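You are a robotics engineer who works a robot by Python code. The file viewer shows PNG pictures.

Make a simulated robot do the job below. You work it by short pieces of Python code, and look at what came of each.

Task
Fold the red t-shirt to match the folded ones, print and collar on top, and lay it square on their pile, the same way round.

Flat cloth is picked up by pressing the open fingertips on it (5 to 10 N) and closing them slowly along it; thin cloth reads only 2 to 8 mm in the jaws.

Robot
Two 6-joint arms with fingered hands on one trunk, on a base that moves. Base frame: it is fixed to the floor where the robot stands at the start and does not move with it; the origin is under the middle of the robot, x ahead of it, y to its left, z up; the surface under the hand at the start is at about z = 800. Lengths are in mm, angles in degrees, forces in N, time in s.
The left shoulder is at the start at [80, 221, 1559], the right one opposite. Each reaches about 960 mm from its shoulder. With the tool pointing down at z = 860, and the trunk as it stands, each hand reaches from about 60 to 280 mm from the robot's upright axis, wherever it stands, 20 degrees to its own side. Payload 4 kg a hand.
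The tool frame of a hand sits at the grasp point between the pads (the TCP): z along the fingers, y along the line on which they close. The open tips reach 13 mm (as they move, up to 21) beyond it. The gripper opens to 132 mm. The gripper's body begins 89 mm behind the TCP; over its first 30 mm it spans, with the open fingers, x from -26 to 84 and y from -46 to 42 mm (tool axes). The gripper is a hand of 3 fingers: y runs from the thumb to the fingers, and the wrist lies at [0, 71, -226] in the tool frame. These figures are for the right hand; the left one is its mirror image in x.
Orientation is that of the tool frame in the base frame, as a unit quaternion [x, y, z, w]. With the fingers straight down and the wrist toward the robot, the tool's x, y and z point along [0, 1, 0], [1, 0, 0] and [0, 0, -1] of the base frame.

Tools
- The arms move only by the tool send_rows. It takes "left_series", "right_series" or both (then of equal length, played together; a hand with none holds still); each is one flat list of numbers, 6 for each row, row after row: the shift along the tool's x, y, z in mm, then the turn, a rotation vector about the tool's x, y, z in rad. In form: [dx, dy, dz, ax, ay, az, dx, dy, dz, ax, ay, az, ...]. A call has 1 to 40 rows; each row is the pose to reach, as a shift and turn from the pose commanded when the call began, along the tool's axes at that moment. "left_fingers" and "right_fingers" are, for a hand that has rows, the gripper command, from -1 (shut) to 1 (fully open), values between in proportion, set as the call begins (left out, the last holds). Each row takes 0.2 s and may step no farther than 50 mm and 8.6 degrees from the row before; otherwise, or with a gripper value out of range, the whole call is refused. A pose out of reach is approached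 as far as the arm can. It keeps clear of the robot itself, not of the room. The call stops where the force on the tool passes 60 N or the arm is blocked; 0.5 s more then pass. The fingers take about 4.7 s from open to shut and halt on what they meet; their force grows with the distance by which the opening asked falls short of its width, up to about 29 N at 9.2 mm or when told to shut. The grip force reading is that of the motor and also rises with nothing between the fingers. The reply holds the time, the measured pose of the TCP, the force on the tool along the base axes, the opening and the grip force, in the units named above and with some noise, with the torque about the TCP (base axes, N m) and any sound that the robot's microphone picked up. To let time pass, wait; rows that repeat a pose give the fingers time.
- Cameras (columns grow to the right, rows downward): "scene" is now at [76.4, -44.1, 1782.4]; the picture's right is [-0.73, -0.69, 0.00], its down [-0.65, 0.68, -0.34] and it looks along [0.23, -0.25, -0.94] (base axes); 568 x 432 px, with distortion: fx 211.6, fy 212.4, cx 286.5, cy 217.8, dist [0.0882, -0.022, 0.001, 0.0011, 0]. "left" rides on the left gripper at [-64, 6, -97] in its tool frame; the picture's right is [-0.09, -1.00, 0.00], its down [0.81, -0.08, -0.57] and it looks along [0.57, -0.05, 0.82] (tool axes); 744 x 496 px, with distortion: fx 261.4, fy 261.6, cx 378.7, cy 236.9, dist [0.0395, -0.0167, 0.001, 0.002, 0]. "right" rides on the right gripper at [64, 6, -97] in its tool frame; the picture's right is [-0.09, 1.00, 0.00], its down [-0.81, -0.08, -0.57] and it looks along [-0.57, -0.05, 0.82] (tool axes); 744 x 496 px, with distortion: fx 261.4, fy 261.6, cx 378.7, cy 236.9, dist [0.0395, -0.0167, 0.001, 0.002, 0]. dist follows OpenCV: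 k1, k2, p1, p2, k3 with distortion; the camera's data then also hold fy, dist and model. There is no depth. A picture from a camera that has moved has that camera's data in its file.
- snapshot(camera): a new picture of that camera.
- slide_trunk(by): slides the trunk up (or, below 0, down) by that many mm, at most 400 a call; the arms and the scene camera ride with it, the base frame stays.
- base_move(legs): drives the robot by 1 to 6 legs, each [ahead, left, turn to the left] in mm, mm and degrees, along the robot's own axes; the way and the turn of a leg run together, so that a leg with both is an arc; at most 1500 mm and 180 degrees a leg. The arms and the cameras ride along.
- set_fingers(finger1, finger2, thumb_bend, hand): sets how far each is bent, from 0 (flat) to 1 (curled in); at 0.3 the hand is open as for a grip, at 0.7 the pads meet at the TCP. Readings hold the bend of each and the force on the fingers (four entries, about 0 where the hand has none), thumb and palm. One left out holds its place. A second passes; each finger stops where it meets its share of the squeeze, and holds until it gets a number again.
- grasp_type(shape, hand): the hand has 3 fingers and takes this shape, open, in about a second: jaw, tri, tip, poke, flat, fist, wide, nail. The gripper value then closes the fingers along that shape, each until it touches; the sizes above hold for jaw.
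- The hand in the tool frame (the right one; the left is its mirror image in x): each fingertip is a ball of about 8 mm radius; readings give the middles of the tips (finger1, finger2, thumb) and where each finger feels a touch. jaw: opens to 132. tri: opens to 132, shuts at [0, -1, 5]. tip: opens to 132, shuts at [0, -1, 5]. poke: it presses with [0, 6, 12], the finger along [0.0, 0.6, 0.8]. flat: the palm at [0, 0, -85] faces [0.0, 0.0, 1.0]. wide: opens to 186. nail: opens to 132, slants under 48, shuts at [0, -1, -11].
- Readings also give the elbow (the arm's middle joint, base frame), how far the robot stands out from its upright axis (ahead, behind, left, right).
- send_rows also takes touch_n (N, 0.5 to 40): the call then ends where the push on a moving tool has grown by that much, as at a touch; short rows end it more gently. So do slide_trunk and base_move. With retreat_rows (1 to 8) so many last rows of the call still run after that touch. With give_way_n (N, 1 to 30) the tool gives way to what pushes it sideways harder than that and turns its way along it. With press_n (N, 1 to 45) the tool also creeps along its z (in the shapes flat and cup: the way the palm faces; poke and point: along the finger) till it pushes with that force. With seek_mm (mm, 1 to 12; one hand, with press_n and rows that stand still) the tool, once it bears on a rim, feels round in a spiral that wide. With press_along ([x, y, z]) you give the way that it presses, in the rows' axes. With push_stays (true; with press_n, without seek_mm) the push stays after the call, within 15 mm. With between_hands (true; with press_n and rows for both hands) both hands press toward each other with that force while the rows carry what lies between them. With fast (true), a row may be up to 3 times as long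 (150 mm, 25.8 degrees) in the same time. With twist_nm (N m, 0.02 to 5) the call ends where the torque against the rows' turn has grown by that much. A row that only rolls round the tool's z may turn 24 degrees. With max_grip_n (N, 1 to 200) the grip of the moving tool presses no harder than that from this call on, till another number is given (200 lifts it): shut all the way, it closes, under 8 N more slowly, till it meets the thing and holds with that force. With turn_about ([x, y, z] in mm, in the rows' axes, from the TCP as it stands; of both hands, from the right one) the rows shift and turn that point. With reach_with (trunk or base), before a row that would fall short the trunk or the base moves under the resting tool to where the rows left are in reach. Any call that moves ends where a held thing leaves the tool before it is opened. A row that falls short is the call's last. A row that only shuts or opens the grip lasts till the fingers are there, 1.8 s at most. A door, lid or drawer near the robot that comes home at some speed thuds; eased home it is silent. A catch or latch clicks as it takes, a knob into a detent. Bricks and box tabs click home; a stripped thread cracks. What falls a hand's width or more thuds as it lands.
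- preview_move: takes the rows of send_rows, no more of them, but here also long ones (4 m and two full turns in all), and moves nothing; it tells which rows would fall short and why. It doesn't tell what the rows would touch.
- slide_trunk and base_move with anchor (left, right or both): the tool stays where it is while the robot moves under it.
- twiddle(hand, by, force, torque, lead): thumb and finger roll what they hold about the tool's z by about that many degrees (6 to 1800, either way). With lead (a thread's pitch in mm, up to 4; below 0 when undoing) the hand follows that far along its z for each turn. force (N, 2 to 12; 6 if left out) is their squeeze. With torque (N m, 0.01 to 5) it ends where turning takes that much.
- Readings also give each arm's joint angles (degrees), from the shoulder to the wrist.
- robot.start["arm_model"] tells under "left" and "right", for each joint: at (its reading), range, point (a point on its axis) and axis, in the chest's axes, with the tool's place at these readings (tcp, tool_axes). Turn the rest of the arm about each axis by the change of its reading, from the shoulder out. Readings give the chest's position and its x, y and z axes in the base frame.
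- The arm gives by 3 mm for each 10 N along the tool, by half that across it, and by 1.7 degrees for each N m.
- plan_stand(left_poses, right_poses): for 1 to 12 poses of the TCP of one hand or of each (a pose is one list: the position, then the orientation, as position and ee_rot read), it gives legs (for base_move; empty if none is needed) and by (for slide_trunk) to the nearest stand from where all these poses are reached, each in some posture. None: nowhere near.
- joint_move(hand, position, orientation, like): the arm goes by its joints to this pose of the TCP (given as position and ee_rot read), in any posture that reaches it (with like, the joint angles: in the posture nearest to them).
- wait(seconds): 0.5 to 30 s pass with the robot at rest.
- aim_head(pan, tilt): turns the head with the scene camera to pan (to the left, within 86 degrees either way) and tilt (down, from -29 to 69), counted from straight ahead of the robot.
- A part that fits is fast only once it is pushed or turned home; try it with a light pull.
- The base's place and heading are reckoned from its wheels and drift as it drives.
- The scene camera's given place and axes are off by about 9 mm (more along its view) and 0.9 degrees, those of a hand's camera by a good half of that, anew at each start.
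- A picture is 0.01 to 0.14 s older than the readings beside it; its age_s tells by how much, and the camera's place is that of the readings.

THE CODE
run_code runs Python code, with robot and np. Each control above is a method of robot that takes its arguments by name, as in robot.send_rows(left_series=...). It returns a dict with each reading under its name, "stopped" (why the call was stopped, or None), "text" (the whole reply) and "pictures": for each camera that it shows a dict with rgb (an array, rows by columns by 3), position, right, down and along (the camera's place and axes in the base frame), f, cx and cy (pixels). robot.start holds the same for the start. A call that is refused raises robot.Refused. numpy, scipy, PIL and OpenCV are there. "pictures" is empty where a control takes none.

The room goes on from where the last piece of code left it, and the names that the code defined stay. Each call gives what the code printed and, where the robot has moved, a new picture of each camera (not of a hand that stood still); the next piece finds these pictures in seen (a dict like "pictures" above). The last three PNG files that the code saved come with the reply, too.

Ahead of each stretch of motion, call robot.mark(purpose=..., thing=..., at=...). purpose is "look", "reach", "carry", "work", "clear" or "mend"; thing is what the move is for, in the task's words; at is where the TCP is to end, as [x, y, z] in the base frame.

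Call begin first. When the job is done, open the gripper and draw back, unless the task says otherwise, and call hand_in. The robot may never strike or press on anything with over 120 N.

Request:
begin()

```text
The code runs in /workdir/runs/start0.
clock: 0.0
left_position: [563.5, -70.6, 998.3]
left_ee_rot: [0.707, 0.707, 0.0, -0.001]
left_wrist_force: [0.0, 0.0, 0.0]
left_ft_torque: [0.0, 0.0, 0.0]
left_finger_gap: 131.9
left_finger_force: 0.0
left_shape: jaw
left_bend: [0.3, 0.3, 0.3]
left_finger forces: [0.1, 0.0, 0.0, 0.0, 0.0, 0.0]
left_fingertips: [[-12.2, 74.5, 5.3], [11.5, 73.7, 4.6], [0.3, -75.0, 4.5]]
left_joint angles: [-27.8, 44.7, 0.0, 36.0, 19.4, -115.8, 30.8]
left_elbow: [337.0, 85.0, 1319.0]
right_position: [600.3, -221.7, 942.2]
right_ee_rot: [0.707, 0.707, -0.001, -0.001]
right_wrist_force: [0.0, 0.0, 0.0]
right_ft_torque: [0.0, 0.0, 0.0]
right_finger_gap: 131.9
right_finger_force: 0.0
right_shape: jaw
right_bend: [0.3, 0.3, 0.3]
right_finger forces: [0.0, 0.0, 0.0, 0.0, 0.1, 0.1]
right_fingertips: [[11.3, 74.5, 5.0], [-11.7, 73.9, 5.3], [0.4, -75.6, 3.8]]
right_joint angles: [0.0, 38.9, 0.0, 37.0, 0.0, -115.8, 0.0]
right_elbow: [345.0, -221.0, 1291.0]
trunk travel left (down, up): [-811.0, 29.0]
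robot x, y, heading: [1.1, 1.0, -0.2]
stands out: [730.0, 290.0, 320.0, 290.0]
chest position: [5.5, -1.3, 1558.6]
chest axes: [[1.0, 0.0, -0.0035], [0.0, 1.0, 0.0008], [0.0035, -0.0008, 1.0]]
head pan, tilt: [-46.7, 70.1]
at 0 s; pictures: scene, right, left
```

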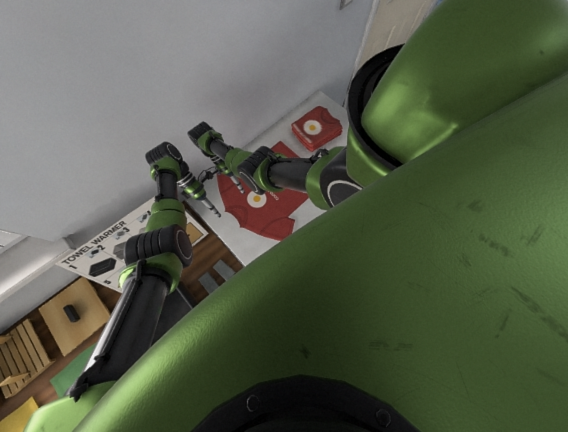

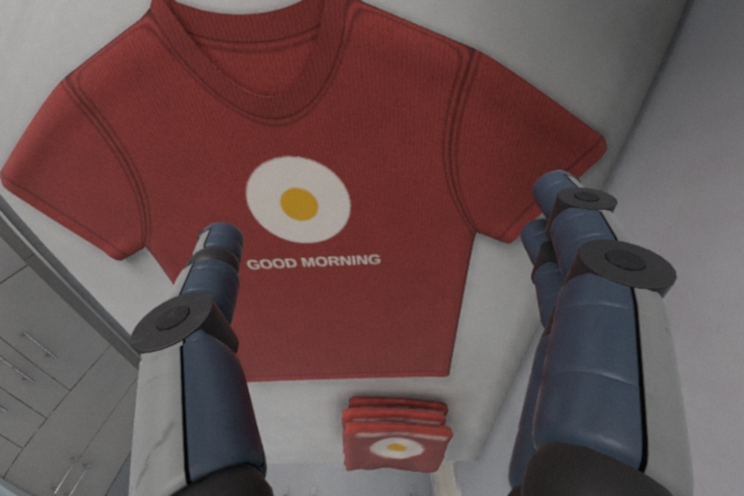

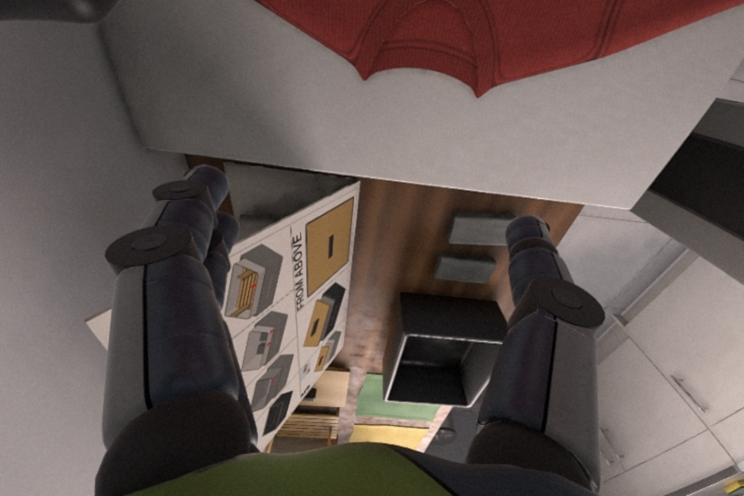

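```python
import cv2, json
from PIL import Image
st=robot.start
for k,v in st.items():
    if k not in('pictures','text'): print(k, v if k!='arm_model' else json.dumps(v,default=str)[:3000])
for c,p in st['pictures'].items():
    print(c,{k:v for k,v in p.items() if k!='rgb'})
im=st['pictures']['scene']['rgb']
Image.fromarray(im[70:270,180:380]).resize((1000,1000),Image.BICUBIC).save('a.png')
Image.fromarray(st['pictures']['right']['rgb']).resize((1488,992),Image.BICUBIC).save('b.png')
```

```text
stopped None
clock 0.0
left_position [563.5, -70.6, 998.3]
left_ee_rot [0.707, 0.707, 0.0, -0.001]
left_wrist_force [0.0, 0.0, 0.0]
left_ft_torque [0.0, 0.0, 0.0]
left_finger_gap 131.9
left_finger_force 0.0
left_shape jaw
left_bend [0.3, 0.3, 0.3]
left_finger forces [0.1, 0.0, 0.0, 0.0, 0.0, 0.0]
left_fingertips [[-12.2, 74.5, 5.3], [11.5, 73.7, 4.6], [0.3, -75.0, 4.5]]
left_joint angles [-27.8, 44.7, 0.0, 36.0, 19.4, -115.8, 30.8]
left_elbow [337.0, 85.0, 1319.0]
right_position [600.3, -221.7, 942.2]
right_ee_rot [0.707, 0.707, -0.001, -0.001]
right_wrist_force [0.0, 0.0, 0.0]
right_ft_torque [0.0, 0.0, 0.0]
right_finger_gap 131.9
right_finger_force 0.0
right_shape jaw
right_bend [0.3, 0.3, 0.3]
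right_finger forces [0.0, 0.0, 0.0, 0.0, 0.1, 0.1]
right_fingertips [[11.3, 74.5, 5.0], [-11.7, 73.9, 5.3], [0.4, -75.6, 3.8]]
right_joint angles [0.0, 38.9, 0.0, 37.0, 0.0, -115.8, 0.0]
right_elbow [345.0, -221.0, 1291.0]
trunk travel left (down, up) [-811.0, 29.0]
robot x, y, heading [1.1, 1.0, -0.2]
stands out [730.0, 290.0, 320.0, 290.0]
chest position [5.5, -1.3, 1558.6]
chest axes [[1.0, 0.0, -0.0035], [0.0, 1.0, 0.0008], [0.0035, -0.0008, 1.0]]
head pan, tilt [-46.7, 70.1]
arm_model {"left": {"at": [-27.85, 44.71, 0.0, 35.99, 19.43, -115.79, 30.84], "range": [[-107.0, 107.0], [-66.0, 124.0], [0.0, 0.0], [2.0, 147.0], [-164.0, 164.0], [-115.0, 115.0], [-172.0, 172.0]], "point": [[74.2, 222.2, 103.8], [74.5, 222.2, 0.2], [144.8, 185.1, -79.5], [332.5, 86.1, -238.6], [422.8, 38.5, -293.3], [625.8, -68.8, -330.1], [581.1, -68.8, -384.0]], "axis": [[-0.0035, 0.0008, 1.0], [-0.4671, -0.8842, -0.0009], [0.0, 0.0, 0.0], [-0.4671, -0.8842, -0.0009], [-0.8731, 0.4611, 0.1581], [-0.3942, -0.8586, 0.3277], [0.6382, 0.0009, 0.7699]], "slides": [false, false, false, false, false, false, false], "tcp": [556.5, -68.9, -556.1], "tool_axes": [[-0.0007, 1.0, -0.0006], [1.0, 0.0007, 0.006], [0.006, -0.0006, -1.0]]}, "right": {"at": [0.01, 38.86, 0.0, 37.02, 0.0, -115.77, 0.01], "range": [[-107.0, 107.0], [-66.0, 124.0], [0.0, 0.0], [2.0, 147.0], [-164.0, 164.0], [-115.0, 115.0], [-172.0, 172.0]], "point": [[74.2, -219.4, 104.2], [74.5, -219.5, 0.6], [145.4, -219.6, -86.8], [340.3, -219.8, -266.7], [437.4, -219.9, -329.8], [663.2, -220.0, -385.7], [618.5, -220.0, -439.6]], "axis": [[0.0035, -0.0008, -1.0], [-0.0002, -1.0, 0.0008], [0.0, 0.0, 0.0], [-0.0002, -1.0, 0.0008], [0.9707, -0.0004, -0.2405], [-0.0002, -1.0, 0.0008], [-0.6385, -0.0005, -0.7696]], "slides": [false, false, false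, false, false, false, false], "tcp": [593.7, -220.1, -611.7], "tool_axes": [[0.0003, 1.0, -0.0009], [1.0, -0.0003, 0.0056], [0.0056, -0.0009, -1.0]]}}
scene {'position': array([  76.4,  -44.1, 1782.4]), 'right': array([-0.7277, -0.6859,  0.002 ]), 'down': array([-0.646 ,  0.6843, -0.3382]), 'along': array([ 0.2307, -0.2474, -0.9411]), 'f': 211.6, 'cx': 286.5, 'cy': 217.8, 'fy': 212.4, 'dist': array([ 0.0882, -0.022 ,  0.001 ,  0.0011,  0.    ]), 'model': 'radial', 'age_s': 0.052}
right {'position': array([ 607. , -157.9, 1039.2]), 'right': array([ 9.957e-01, -9.310e-02, -3.000e-04]), 'down': array([-0.0761, -0.8153,  0.574 ]), 'along': array([-0.0537, -0.5715, -0.8189]), 'f': 261.4, 'cx': 378.7, 'cy': 236.9, 'fy': 261.6, 'dist': array([ 0.0395, -0.0167,  0.001 ,  0.002 ,  0.    ]), 'model': 'radial', 'age_s': 0.043}
left {'position': array([ 569.1, -133.6, 1094.1]), 'right': array([-9.956e-01, -9.330e-02, -6.000e-04]), 'down': array([-0.0765,  0.8135,  0.5764]), 'along': array([-0.0533,  0.5739, -0.8172]), 'f': 261.4, 'cx': 378.7, 'cy': 236.9, 'fy': 261.6, 'dist': array([ 0.0395, -0.0167,  0.001 ,  0.002 ,  0.    ]), 'model': 'radial', 'age_s': 0.048}
at 0 s; pictures: a.png, b.png
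```

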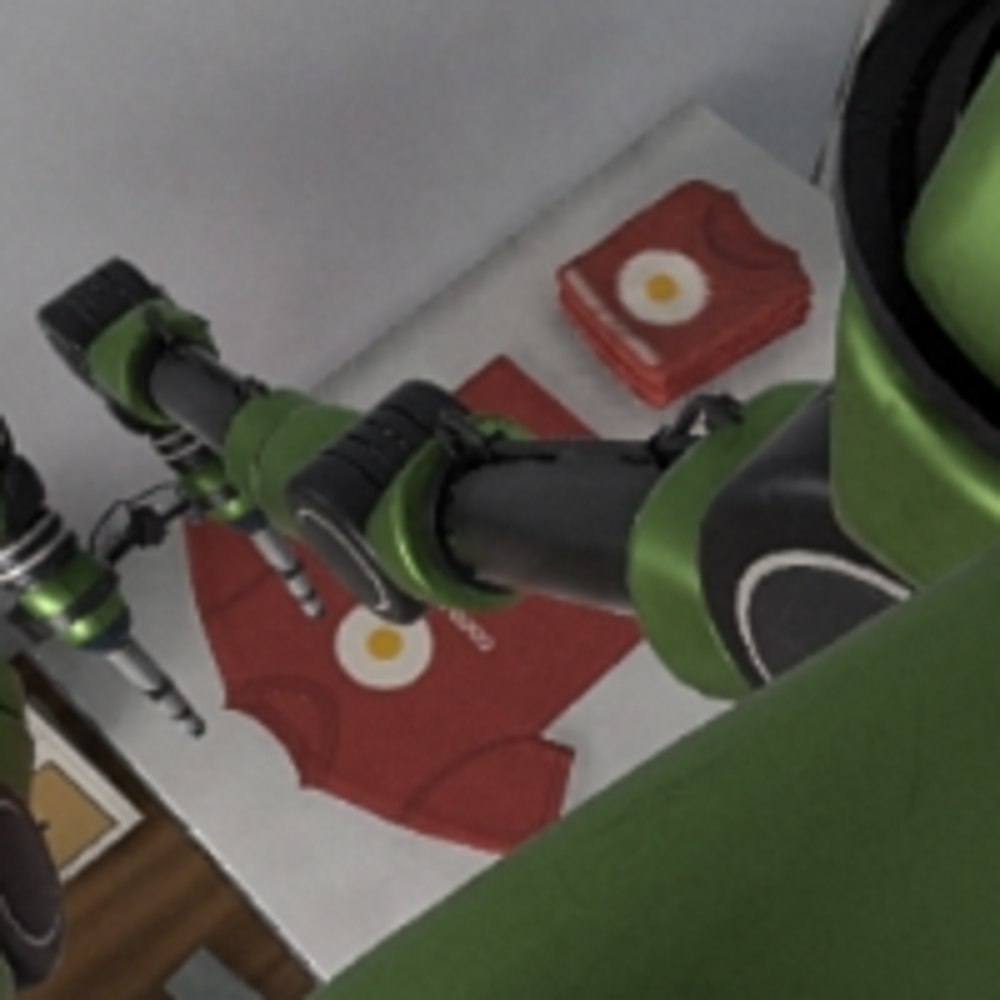

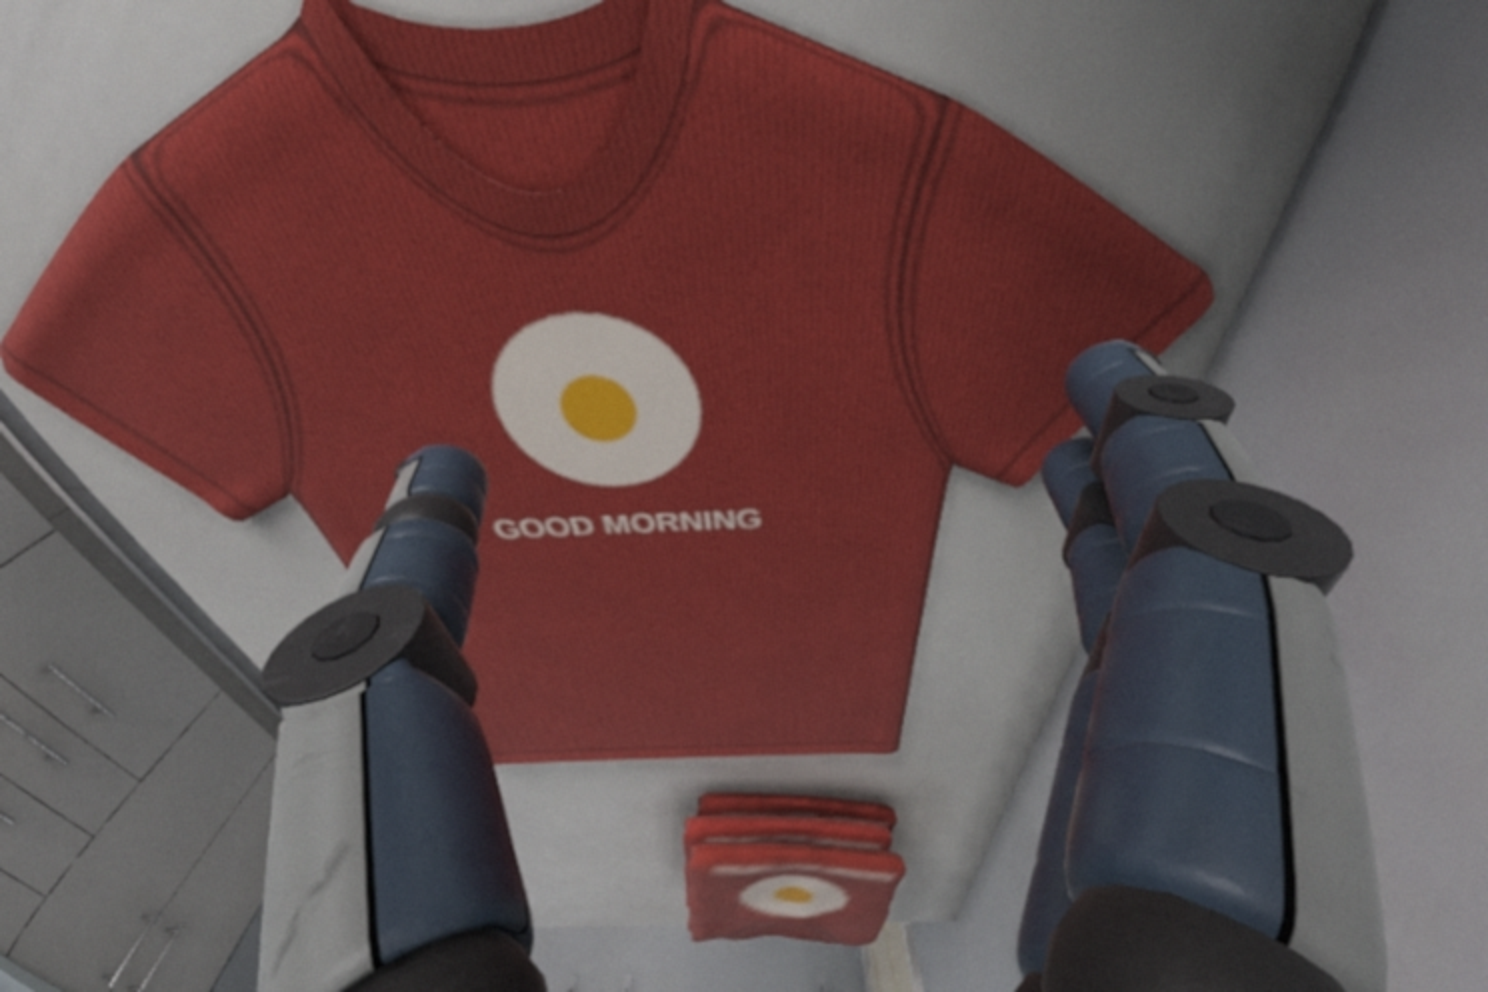

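```python
from scipy.spatial.transform import Rotation as Rot
def KD(p):
    return np.array([[p['f'],0,p['cx']],[0,p['fy'],p['cy']],[0,0,1.]]),np.array(p['dist'],float)
def Rc(p): return np.array([p['right'],p['down'],p['along']],float)
def proj(p,P):
    P=np.asarray(P,float).reshape(-1,3)
    X=(P-p['position'])@Rc(p).T
    x=X[:,0]/X[:,2]; y=X[:,1]/X[:,2]
    k1,k2,p1,p2,k3=p['dist']; r2=x*x+y*y
    d=1+k1*r2+k2*r2**2+k3*r2**3
    xd=x*d+2*p1*x*y+p2*(r2+2*x*x); yd=y*d+p1*(r2+2*y*y)+2*p2*x*y
    uv=np.stack([p['f']*xd+p['cx'],p['fy']*yd+p['cy']],1)
    uv[(X[:,2]<=1)|(r2>3.6)]=-1e4
    return uv
def ray(p,u,v):
    K,D=KD(p)
    x=cv2.undistortPointsIter(np.array([[[u,v]]],float),K,D,None,None,(3,100,1e-9))[0,0]
    d=Rc(p).T@np.array([x[0],x[1],1]); return d/np.linalg.norm(d)
def hit(p,u,v,z=800):
    d=ray(p,u,v); return p['position']+d*(z-p['position'][2])/d[2]
def tri(obs):
    A=np.zeros((3,3));b=np.zeros(3)
    for p,u,v in obs:
        d=ray(p,u,v);M=np.eye(3)-np.outer(d,d);A+=M;b+=M@p['position']
    X=np.linalg.solve(A,b)
    return X,[np.round(proj(p,X)[0]-[u,v],1) for p,u,v in obs]
def ortho(p,z=800,xr=(250,950),yr=(-1150,50),s=1.0,grid=50,name=None):
    # picture: up=+x, left=+y
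    xs=np.arange(xr[1],xr[0],-1/s); ys=np.arange(yr[1],yr[0],-1/s)
    Y,X=np.meshgrid(ys,xs)
    uv=proj(p,np.stack([X.ravel(),Y.ravel(),np.full(X.size,z)],1)).astype(np.float32)
    o=cv2.remap(np.ascontiguousarray(p['rgb']),uv[:,0].reshape(X.shape),uv[:,1].reshape(X.shape),cv2.INTER_CUBIC)
    if grid:
        ov=o.copy()
        for x in range(int(np.ceil(xr[0]/grid))*grid,int(xr[1])+1,grid):
            r=int(round((xr[1]-x)*s)); cv2.line(ov,(0,r),(o.shape[1],r),(0,255,255),1)
        for y in range(int(np.ceil(yr[0]/grid))*grid,int(yr[1])+1,grid):
            c=int(round((yr[1]-y)*s)); cv2.line(ov,(c,0),(c,o.shape[0]),(0,255,255),1)
        o=cv2.addWeighted(ov,0.25,o,0.75,0)
        for x in range(int(np.ceil(xr[0]/grid))*grid,int(xr[1])+1,grid):
            r=int(round((xr[1]-x)*s)); cv2.putText(o,str(x),(2,r-2),0,0.4,(255,255,0),1)
        for y in range(int(np.ceil(yr[0]/grid))*grid,int(yr[1])+1,grid):
            c=int(round((yr[1]-y)*s)); cv2.putText(o,str(y),(c+2,12),0,0.38,(255,255,0),1)
    if name: Image.fromarray(o).save(name)
    return o
P0=st['pictures']
ortho(P0['scene'],name='a.png',s=1.2);ortho(P0['right'],name='b.png',s=1.2);ortho(P0['left'],name='c.png',s=1.2);
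```

```text
at 0 s; pictures: a.png, b.png, c.png
```

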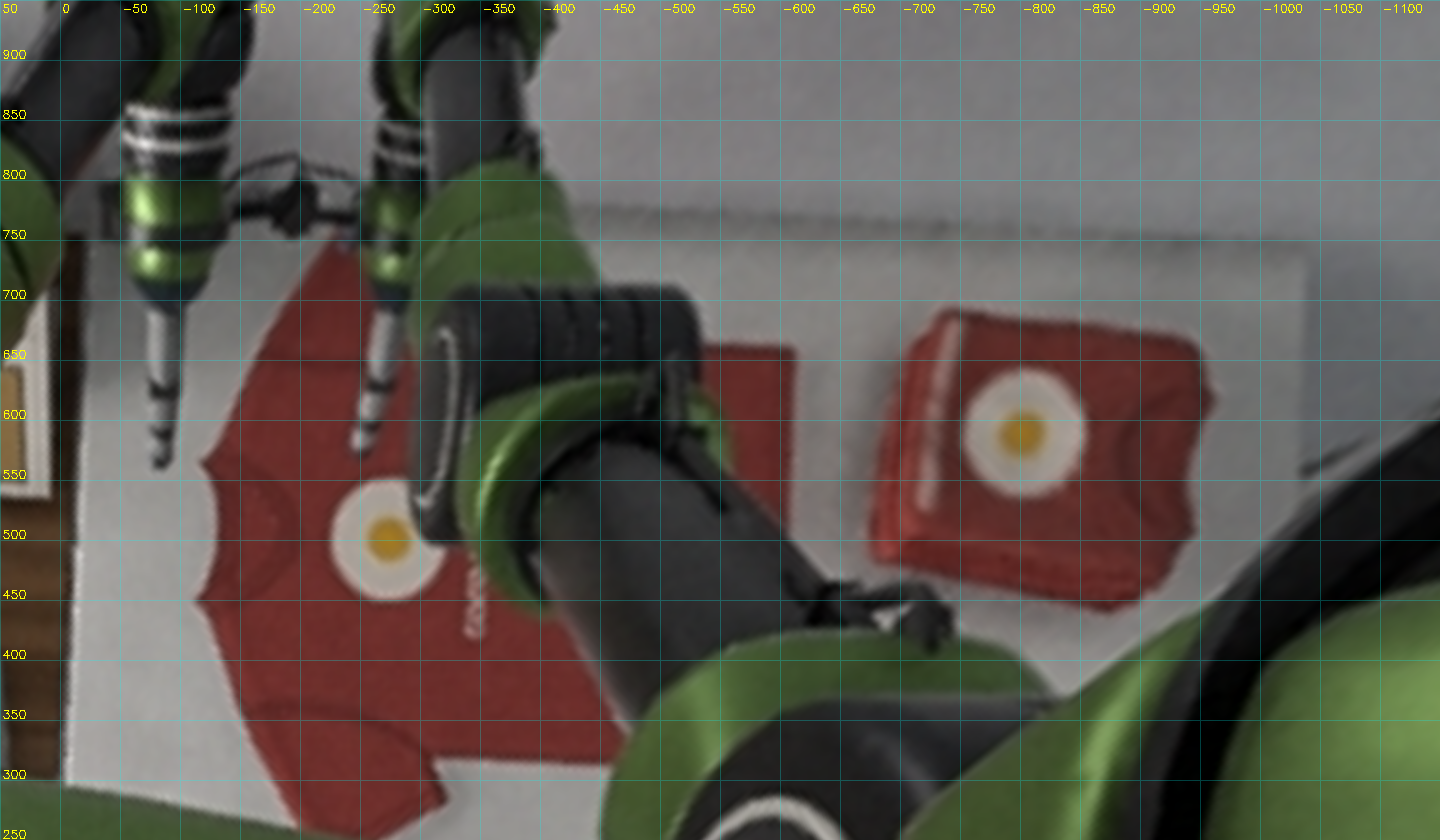

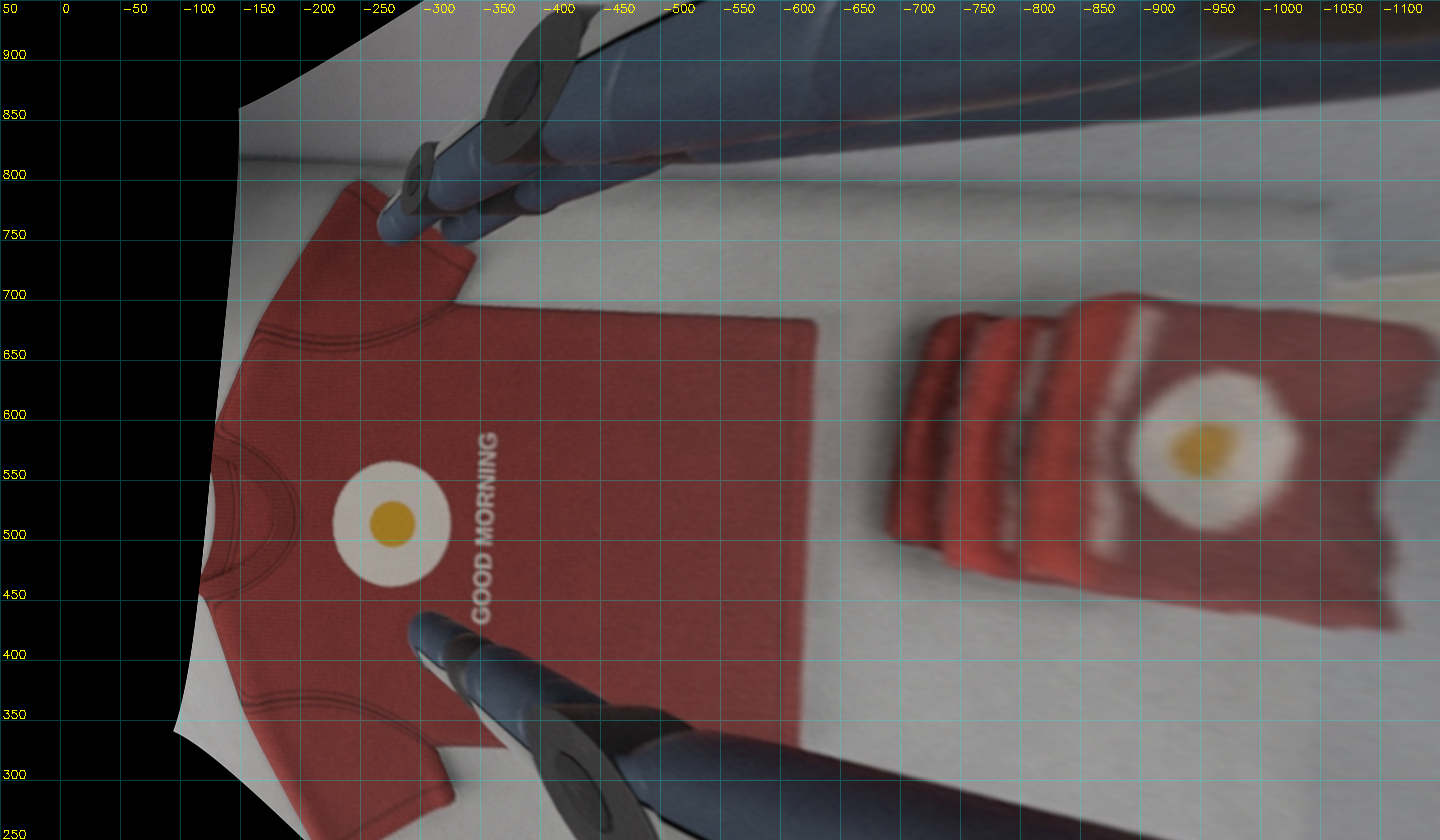

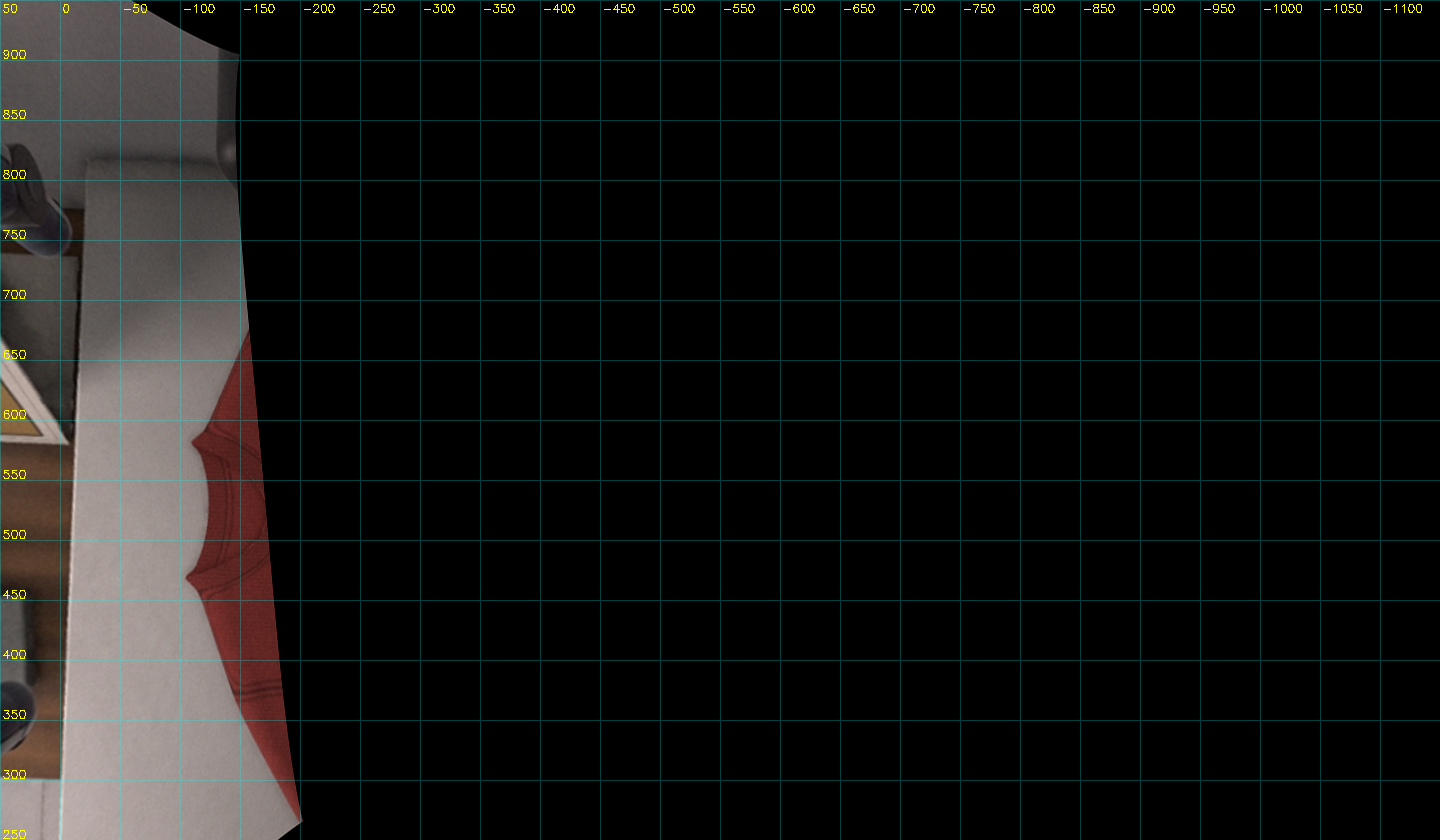

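```python
ortho(P0['right'],name='b.png',s=1.2,xr=(50,900));ortho(P0['left'],name='c.png',s=1.2,xr=(50,900),yr=(-400,700));
Image.fromarray(P0['left']['rgb']).resize((1488,992),Image.BICUBIC).save('a.png')
```

```text
at 0 s; pictures: b.png, c.png, a.png
```

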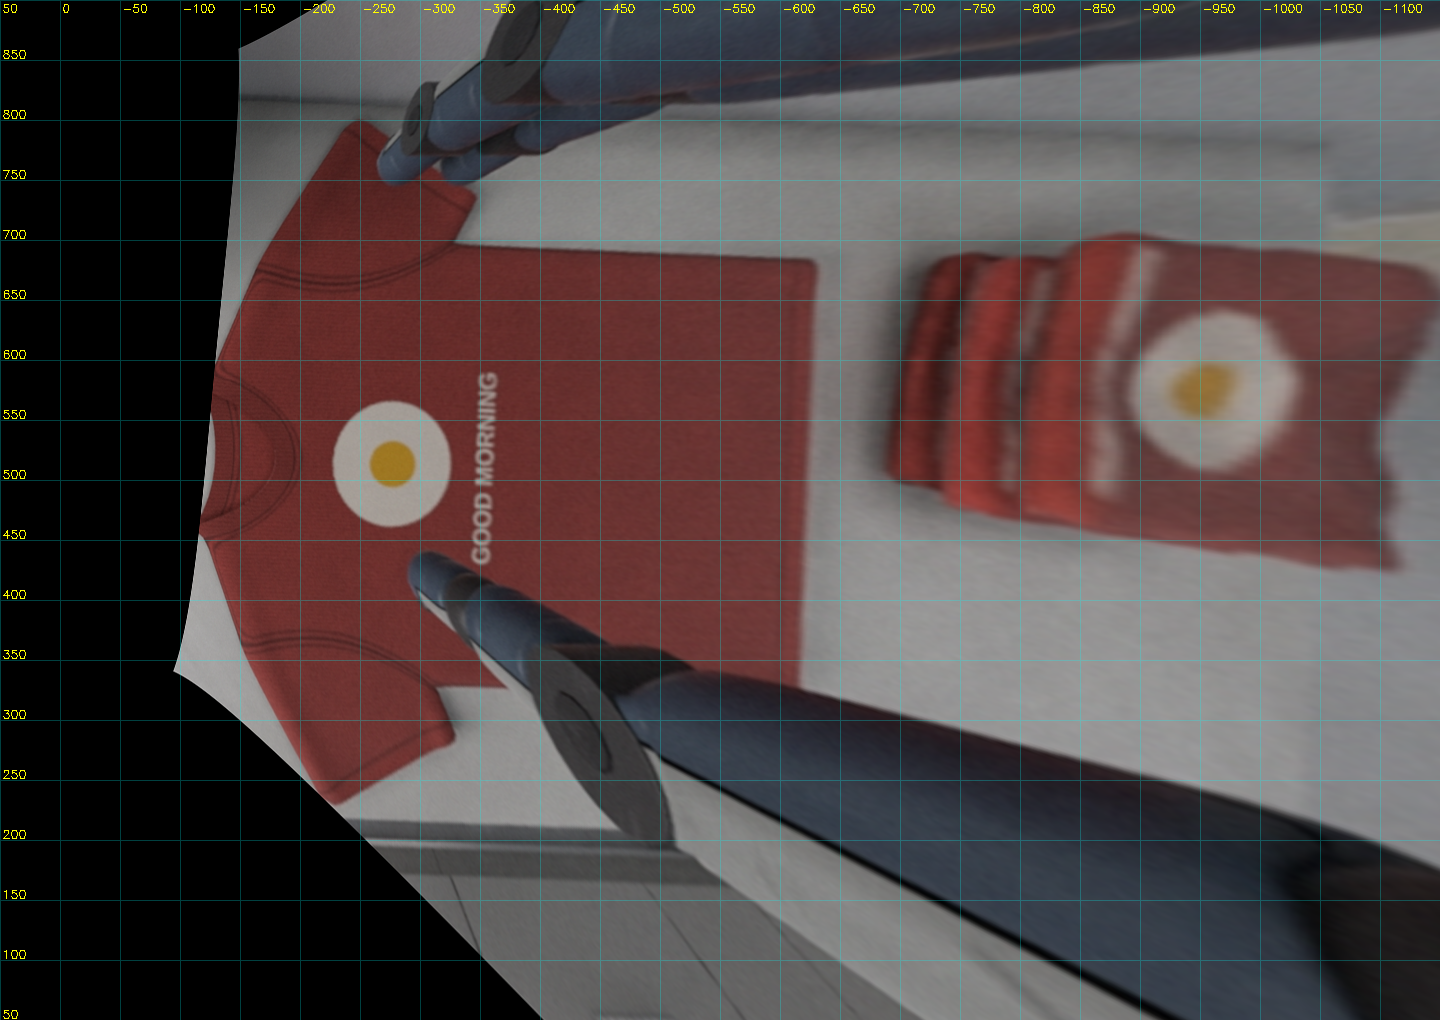

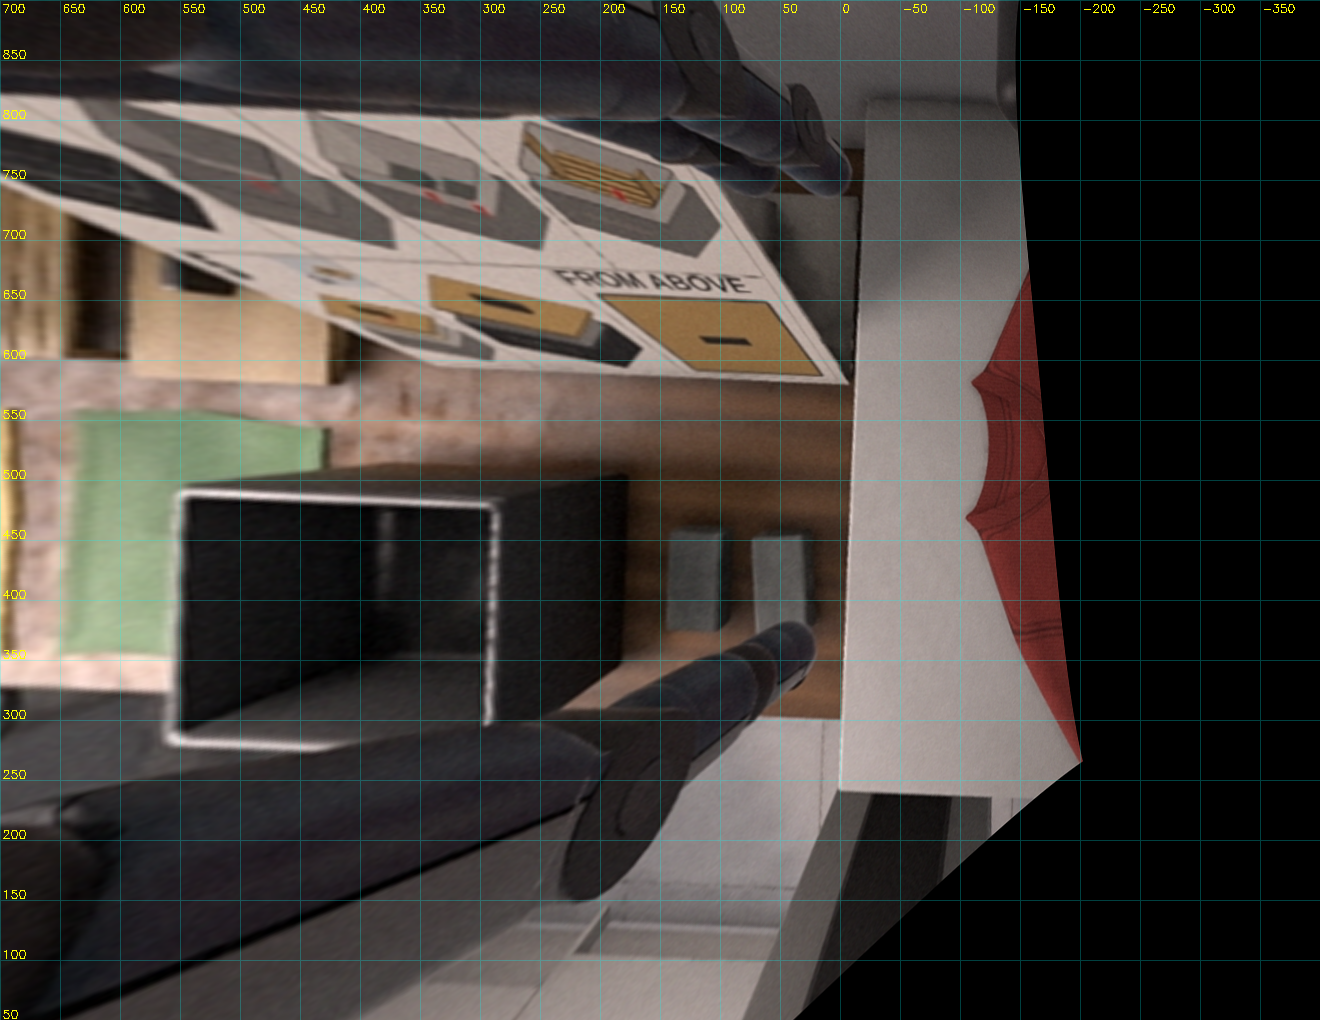

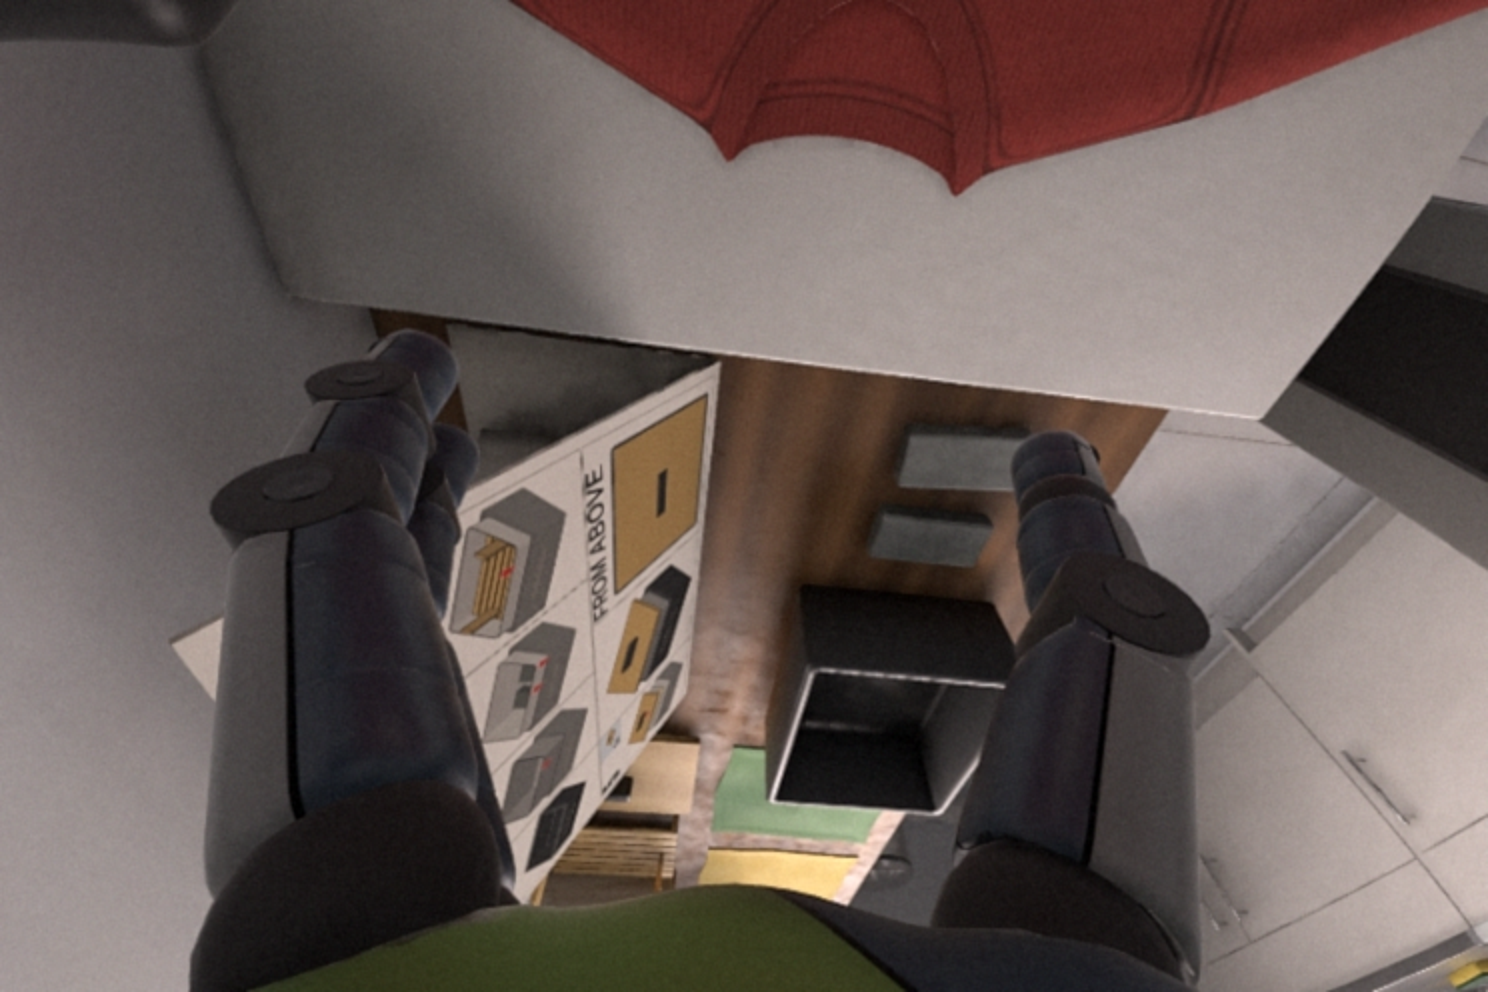

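```python
def sc(u,v): return (180+(u+.5)/5-.5,70+(v+.5)/5-.5)
def h2(u,v): return ((u+.5)/2-.5,(v+.5)/2-.5)
S,Rr,Ll=P0['scene'],P0['right'],P0['left']
print('yolk',tri([(S,*sc(384,644)),(Rr,*h2(598,408))]))
print('hem far',tri([(S,*sc(503,354)),(Rr,*h2(897,751))]))
print('armpit near',tri([(S,*sc(541,735)),(Rr,*h2(292,493))]))
print('sleeve low near',tri([(S,*sc(574,748)),(Rr,*h2(238,521))]))
print('collar near',tri([(S,*sc(301,787)),(Ll,*h2(957,195))]))
print('collar far',tri([(S,*sc(225,706)),(Ll,*h2(729,161))]))
print('pile yolk',tri([(S,*sc(661,288)),(Rr,*h2(793,895))]))
print('table corner',tri([(S,*sc(700,102)),(Rr,*h2(958,920))]))
print('shoulder seam near',tri([(Ll,*h2(1185,120)),(Rr,*h2(131,159))]))
AM=st['arm_model']
chest0=np.array(st['chest position']);CA=np.array(st['chest axes'])
def fk(side,q,full=False):
    m=AM[side];R=np.eye(3);t=np.zeros(3);pts=[]
    for i in range(7):
        a=np.array(m['axis'][i]);p=np.array(m['point'][i])
        pts.append(R@p+t)
        if np.linalg.norm(a)<.5: continue
        Ri=Rot.from_rotvec(a/np.linalg.norm(a)*np.radians(q[i]-m['at'][i])).as_matrix()
        t=t+R@(p-Ri@p);R=R@Ri
    P=R@np.array(m['tcp'])+t; T=R@np.array(m['tool_axes']).T
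    return (P,T,pts) if full else (P,T)
for s in('left','right'):
    P,T=fk(s,st[s+'_joint angles']);print(CA.T@P+chest0,np.round(CA.T@T,3))
    print([np.round(x) for x in fk(s,[0]*7,True)[2]],fk(s,[0]*7))
```

```text
yolk (array([ 507.68777339, -279.54142884,  786.05603655]), [array([ 0.2, -0.6]), array([-1.3, -2.7])])
hem far (array([ 673.76694573, -620.24479683,  796.38737348]), [array([-1. , -1.9]), array([-6.2, -4.2])])
armpit near (array([ 319.49258575, -315.66070087,  792.07224553]), [array([ 0.2, -0.4]), array([-1. , -1.7])])
sleeve low near (array([ 284.95642402, -326.65598943,  799.40691567]), [array([ 0.2, -0.5]), array([-1.4, -2.1])])
collar near (array([ 458.95406678, -108.54854292,  778.22707166]), [array([-1.1,  0.6]), array([ 3.1, -6.4])])
collar far (array([ 579.71453885, -113.74352295,  776.96284633]), [array([-1.3,  0.5]), array([ 2.7, -7.3])])
pile yolk (array([ 574.26017894, -770.04492683,  848.83406961]), [array([-0.7, -1.8]), array([-4.4, -4. ])])
table corner (array([  768.53689686, -1062.25911838,   787.26046464]), [array([-1.9, -3.1]), array([-7.8, -5.1])])
shoulder seam near (array([ 391.117825  , -147.66252777,  827.31448684]), [array([ 5.3, -7.8]), array([-3.4, -9.2])])
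[ 560.29065241  -69.25146459 1000.43995078] [[-0.001  1.     0.003]
 [ 1.     0.001  0.   ]
 [ 0.     0.003 -1.   ]]
[array([ 74., 222., 104.]), array([ 74., 222.,   0.]), array([  75.,  222., -112.]), array([ 114.,  222., -375.]), array([  76.,  222., -484.]), array([  77.,  221., -717.]), array([  77.,  221., -787.])] (array([ 168.696828  ,  221.37064186, -934.73642817]), array([[-2.69347976e-04,  7.63759262e-01,  6.45529041e-01],
       [ 9.99999890e-01,  8.46944111e-04, -5.93256973e-04],
       [-9.98912681e-04,  6.45528902e-01, -7.63759298e-01]]))
[ 597.24876708 -220.80456478  944.95579715] [[-0.     1.     0.002]
 [ 1.     0.     0.   ]
 [ 0.     0.002 -1.   ]]
[array([  74., -219.,  104.]), array([  75., -220.,    1.]), array([  75., -220., -112.]), array([ 114., -220., -374.]), array([  76., -220., -484.]), array([  77., -220., -716.]), array([  77., -220., -787.])] (array([ 168.74358936, -220.24150273, -934.46028147]), array([[-8.20450416e-06,  7.63685921e-01,  6.45612756e-01],
       [ 1.00000012e+00,  5.26653257e-04, -6.14544221e-04],
       [-8.13844184e-04,  6.45612102e-01, -7.63685774e-01]]))
at 0 s; pictures: none, as the robot has not moved
```

```python
from scipy.optimize import least_squares
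def Rtool(yaw=0,tilt=0,roll=0):
    # yaw 0: tool y = +x ; tilt>0: fingers lean toward tool +y direction
    B=np.array([[0,1,0],[1,0,0],[0,0,-1.]]).T
    return Rot.from_euler('z',yaw,degrees=True).as_matrix()@B@Rot.from_euler('x',-tilt,degrees=True).as_matrix()@Rot.from_euler('y',roll,degrees=True).as_matrix()
print(Rtool(0,45)[:,2])
IDX=[0,1,3,4,5,6]
def ik(side,P,T,q0,base=(0,0,0),cz=1558.6):
    Rb=Rot.from_euler('z',base[2],degrees=True).as_matrix()
    Pc=Rb.T@(np.array(P,float)-[base[0],base[1],cz])-[7.5,-2,0]; Tc=Rb.T@T
    rg=np.array(AM[side]['range'])[IDX]
    def f(x):
        q=np.zeros(7);q[IDX]=x;p,t=fk(side,q)
        return np.r_[p-Pc,300*Rot.from_matrix(Tc.T@t).as_rotvec()]
    x0=np.clip(np.array(q0,float)[IDX],rg[:,0]+.01,rg[:,1]-.01)
    r=least_squares(f,x0,bounds=(rg[:,0],rg[:,1]),max_nfev=60)
    q=np.zeros(7);q[IDX]=r.x
    return q,np.linalg.norm(r.fun)
qR=st['right_joint angles']
for cz in(1558,1450):
  for x in(300,400,500,600,650,700,750):
    out=[]
    for z,tl in((812,0),(900,0),(812,45),(1000,30),(1200,45),(1200,70)):
        q,e=ik('right',[x,-245,z],Rtool(0,tl),qR,cz=cz); out.append(f"{q[1]:4.0f},{q[3]:4.0f},{q[5]:4.0f}{'!' if e>2 else ' '}")
    print(cz,x,' | '.join(out))
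```

```text
[ 0.70710678  0.         -0.70710678]
1558 300   -9,  81,-111  |  -18,  99,-115! |  -33,  93, -56  |  -34, 131,-107  |  -29, 147,-115! |  -59, 147, -71!
1558 400    6,  63,-110  |   -0,  82,-115! |  -20,  86, -62  |  -17, 120,-113  |  -22, 147,-115! |  -37, 147, -80!
1558 500   30,  27, -97  |   21,  55,-115! |   -5,  74, -64  |   -2, 106,-114  |   -8, 136,-115! |  -18, 140, -93 
1558 600   42,  12, -88! |   48,  12, -99! |   12,  53, -60  |   13,  88,-111  |    9, 118,-115! |   -2, 126, -94 
1558 650   44,  12, -87! |   49,  12, -97! |   24,  35, -54  |   21,  76,-107  |   17, 108,-115! |    5, 118, -93 
1558 700   45,  12, -85! |   51,  12, -95! |   37,  12, -44! |   30,  62,-102  |   26,  97,-115! |   12, 108, -91 
1558 750   47,  12, -84! |   53,  12, -93! |   40,  12, -45! |   42,  41, -93  |   34,  85,-115  |   19,  98, -88 
1450 300  -20, 103,-115! |  -29, 121,-115! |  -40, 116, -71  |  -37, 147,-115! |  -23, 147,-115! |  -51, 147, -99!
1450 400   -3,  86,-115! |  -12, 105,-115! |  -26, 109, -79  |  -22, 135,-115! |  -15, 147,-115! |  -17, 147,-102!
1450 500   22,  55,-115! |   56,   2,-110! |  -11,  98, -82  |   -6, 120,-115! |   -7, 145,-115! |   -2, 147,-115!
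1450 600   45,  20,-105  |   52,  19,-115! |    5,  82, -82  |   12, 100,-115! |   11, 125,-115! |   10, 135,-114 
1450 650   51,  12, -99! |   52,  23,-115  |   13,  71, -79  |   22,  88,-115! |   20, 114,-115! |   16, 126,-111 
1450 700   52,  12, -97! |   59,  12,-107! |   22,  57, -75  |   32,  75,-115! |   29, 102,-115! |   21, 116,-108 
1450 750   54,  12, -95! |   60,  12,-104! |   35,  37, -67  |   41,  62,-113  |   39,  88,-115! |   27, 106,-104
at 0 s; pictures: none, as the robot has not moved
```

```python
def ikall(side,P,T,base=(0,0,0),cz=1558.6):
    sols=[]
    for q5 in(-120,-40,40,120):
      for q6 in(-50,50):
        for q7 in(-130,0,130):
            q,e=ik(side,P,T,[0,10,0,70,q5,q6,q7],base,cz)
            if e<1 and not any(np.abs(q-s).max()<3 for s in sols): sols.append(q)
    return sols
import time
t=time.time()
for P in([650,-245,812],[450,-245,812]):
  for yaw in(90,135,160,180,-160,-135,-90):
    print(P,yaw,[np.round(s[IDX]).astype(int).tolist() for s in ikall('right',P,Rtool(yaw),cz=1500)])
print(time.time()-t)
```

```text
[650, -245, 812] 90 []
[650, -245, 812] 135 [[-3, 28, 43, -39, -49, -111], [-3, 28, 43, 141, 49, 69]]
[650, -245, 812] 160 [[0, 23, 50, -21, -37, -147], [0, 23, 50, 159, 37, 33]]
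[650, -245, 812] 180 []
[650, -245, 812] -160 [[5, 24, 49, -154, 39, -41], [5, 24, 49, 26, -39, 139]]
[650, -245, 812] -135 [[8, 29, 41, -139, 51, -74], [8, 29, 41, 41, -51, 106]]
[650, -245, 812] -90 []
[450, -245, 812] 90 [[-7, 0, 81, -40, -88, -79], [-7, 0, 81, 140, 88, 101]]
[450, -245, 812] 135 [[-5, -8, 90, -35, -59, -118], [-5, -8, 90, 145, 59, 62]]
[450, -245, 812] 160 [[0, -11, 92, -18, -45, -151], [0, -11, 92, 162, 45, 29]]
[450, -245, 812] 180 []
[450, -245, 812] -160 [[9, -10, 92, -155, 48, -40], [9, -10, 92, 25, -48, 140]]
[450, -245, 812] -135 [[13, -7, 89, -142, 64, -70], [13, -7, 89, 38, -64, 110]]
[450, -245, 812] -90 [[14, 1, 80, -141, 92, -107], [14, 1, 80, 39, -92, 73]]
5.105738639831543
at 0 s; pictures: none, as the robot has not moved
```

```python
def show(r,keys=('position','wrist_force','finger_gap','finger_force','joint angles')):
    print('t',r.get('clock'),'stopped',r.get('stopped'),'base',r.get('robot x, y, heading'),'chest',r.get('chest position'))
    for s in('left','right'):
        print(' ',s,{k:r.get(s+'_'+k) for k in keys})
robot.mark(purpose="reach",thing="red t-shirt",at=[560,-610,942])
r=robot.base_move(legs=[[-22,-370,-2]]);print(r['text'])
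robot.mark(purpose="look",thing="red t-shirt and pile",at=r['right_position'])
r=robot.aim_head(pan=0,tilt=62);show(r)
last=r
```

```text
clock: 3.1
left_position: [531.6, -460.1, 998.1]
left_ee_rot: [0.718, 0.696, 0.001, -0.002]
left_wrist_force: [-0.3, 0.5, -0.1]
left_ft_torque: [-0.08, -0.05, 0.01]
left_finger_gap: 131.9
left_finger_force: 0.1
left_shape: jaw
left_bend: [0.3, 0.3, 0.3]
left_finger forces: [0.0, 0.1, 0.0, 0.0, 0.1, 0.0]
left_fingertips: [[-12.2, 74.5, 5.3], [11.5, 73.7, 4.6], [0.3, -75.0, 4.5]]
left_joint angles: [-27.8, 44.9, 0.0, 35.6, 19.4, -115.7, 30.8]
left_elbow: [311.0, -297.0, 1320.0]
right_position: [563.4, -612.6, 942.1]
right_ee_rot: [0.719, 0.695, 0.0, -0.002]
right_wrist_force: [0.4, 0.8, 0.1]
right_ft_torque: [-0.12, 0.06, 0.02]
right_finger_gap: 131.9
right_finger_force: 0.1
right_shape: jaw
right_bend: [0.3, 0.3, 0.3]
right_finger forces: [0.0, 0.0, 0.0, 0.0, 0.0, 0.0]
right_fingertips: [[11.3, 74.5, 5.0], [-11.7, 73.9, 5.3], [0.4, -75.6, 3.8]]
right_joint angles: [0.1, 39.0, 0.0, 36.9, 0.0, -115.8, -0.1]
right_elbow: [309.0, -603.0, 1291.0]
trunk travel left (down, up): [-811.0, 29.0]
robot x, y, heading: [-26.8, -369.3, -1.9]
stands out: [730.0, 290.0, 320.0, 300.0]
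chest position: [-24.0, -373.4, 1558.6]
chest axes: [[0.9995, -0.0322, -0.0034], [0.0322, 0.9995, 0.0019], [0.0034, -0.002, 1.0]]
head pan, tilt: [-46.7, 70.1]
t 4.7 stopped None base [-26.8, -369.2, -1.9] chest [-23.9, -371.8, 1558.6]
  left {'position': [531.7, -458.8, 998.0], 'wrist_force': [0.1, 0.5, -0.1], 'finger_gap': 131.9, 'finger_force': 0.1, 'joint angles': [-27.8, 44.9, 0.0, 35.6, 19.4, -115.7, 30.8]}
  right {'position': [563.6, -611.3, 942.3], 'wrist_force': [0.4, 0.1, 0.2], 'finger_gap': 131.9, 'finger_force': 0.0, 'joint angles': [0.0, 39.0, 0.0, 36.9, 0.0, -115.8, 0.0]}
at 5 s; pictures: scene, right, left
```

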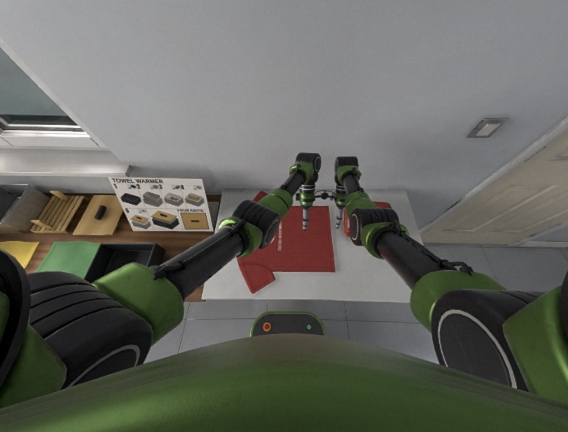

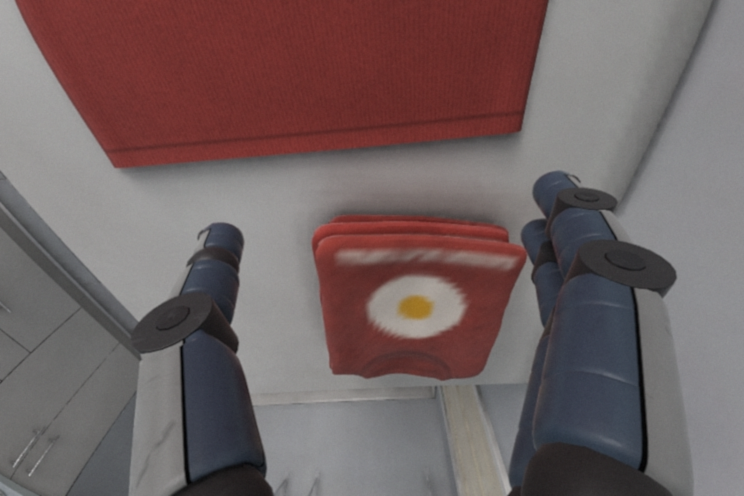

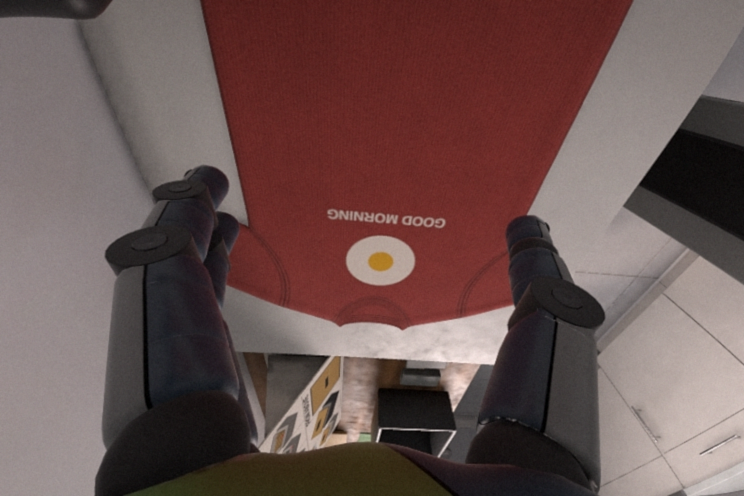

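```python
P1=dict(seen)
for c,p in P1.items(): print(c,p['position'],p['along'])
ortho(P1['right'],z=848,xr=(380,760),yr=(-1000,-600),s=2.5,name='a.png')
ortho(P1['right'],z=797,xr=(150,850),yr=(-1100,-450),s=1.5,name='b.png')
ortho(P1['left'],z=797,xr=(150,850),yr=(-650,50),s=1.5,name='c.png');
```

```text
scene [  77.2 -375.4 1791.5] [ 0.4667 -0.015  -0.8843]
right [ 572.6 -547.8 1039.2] [-0.073  -0.5687 -0.8193]
left [ 535.4 -521.8 1093.7] [-0.0361  0.5761 -0.8165]
at 5 s; pictures: a.png, b.png, c.png
```

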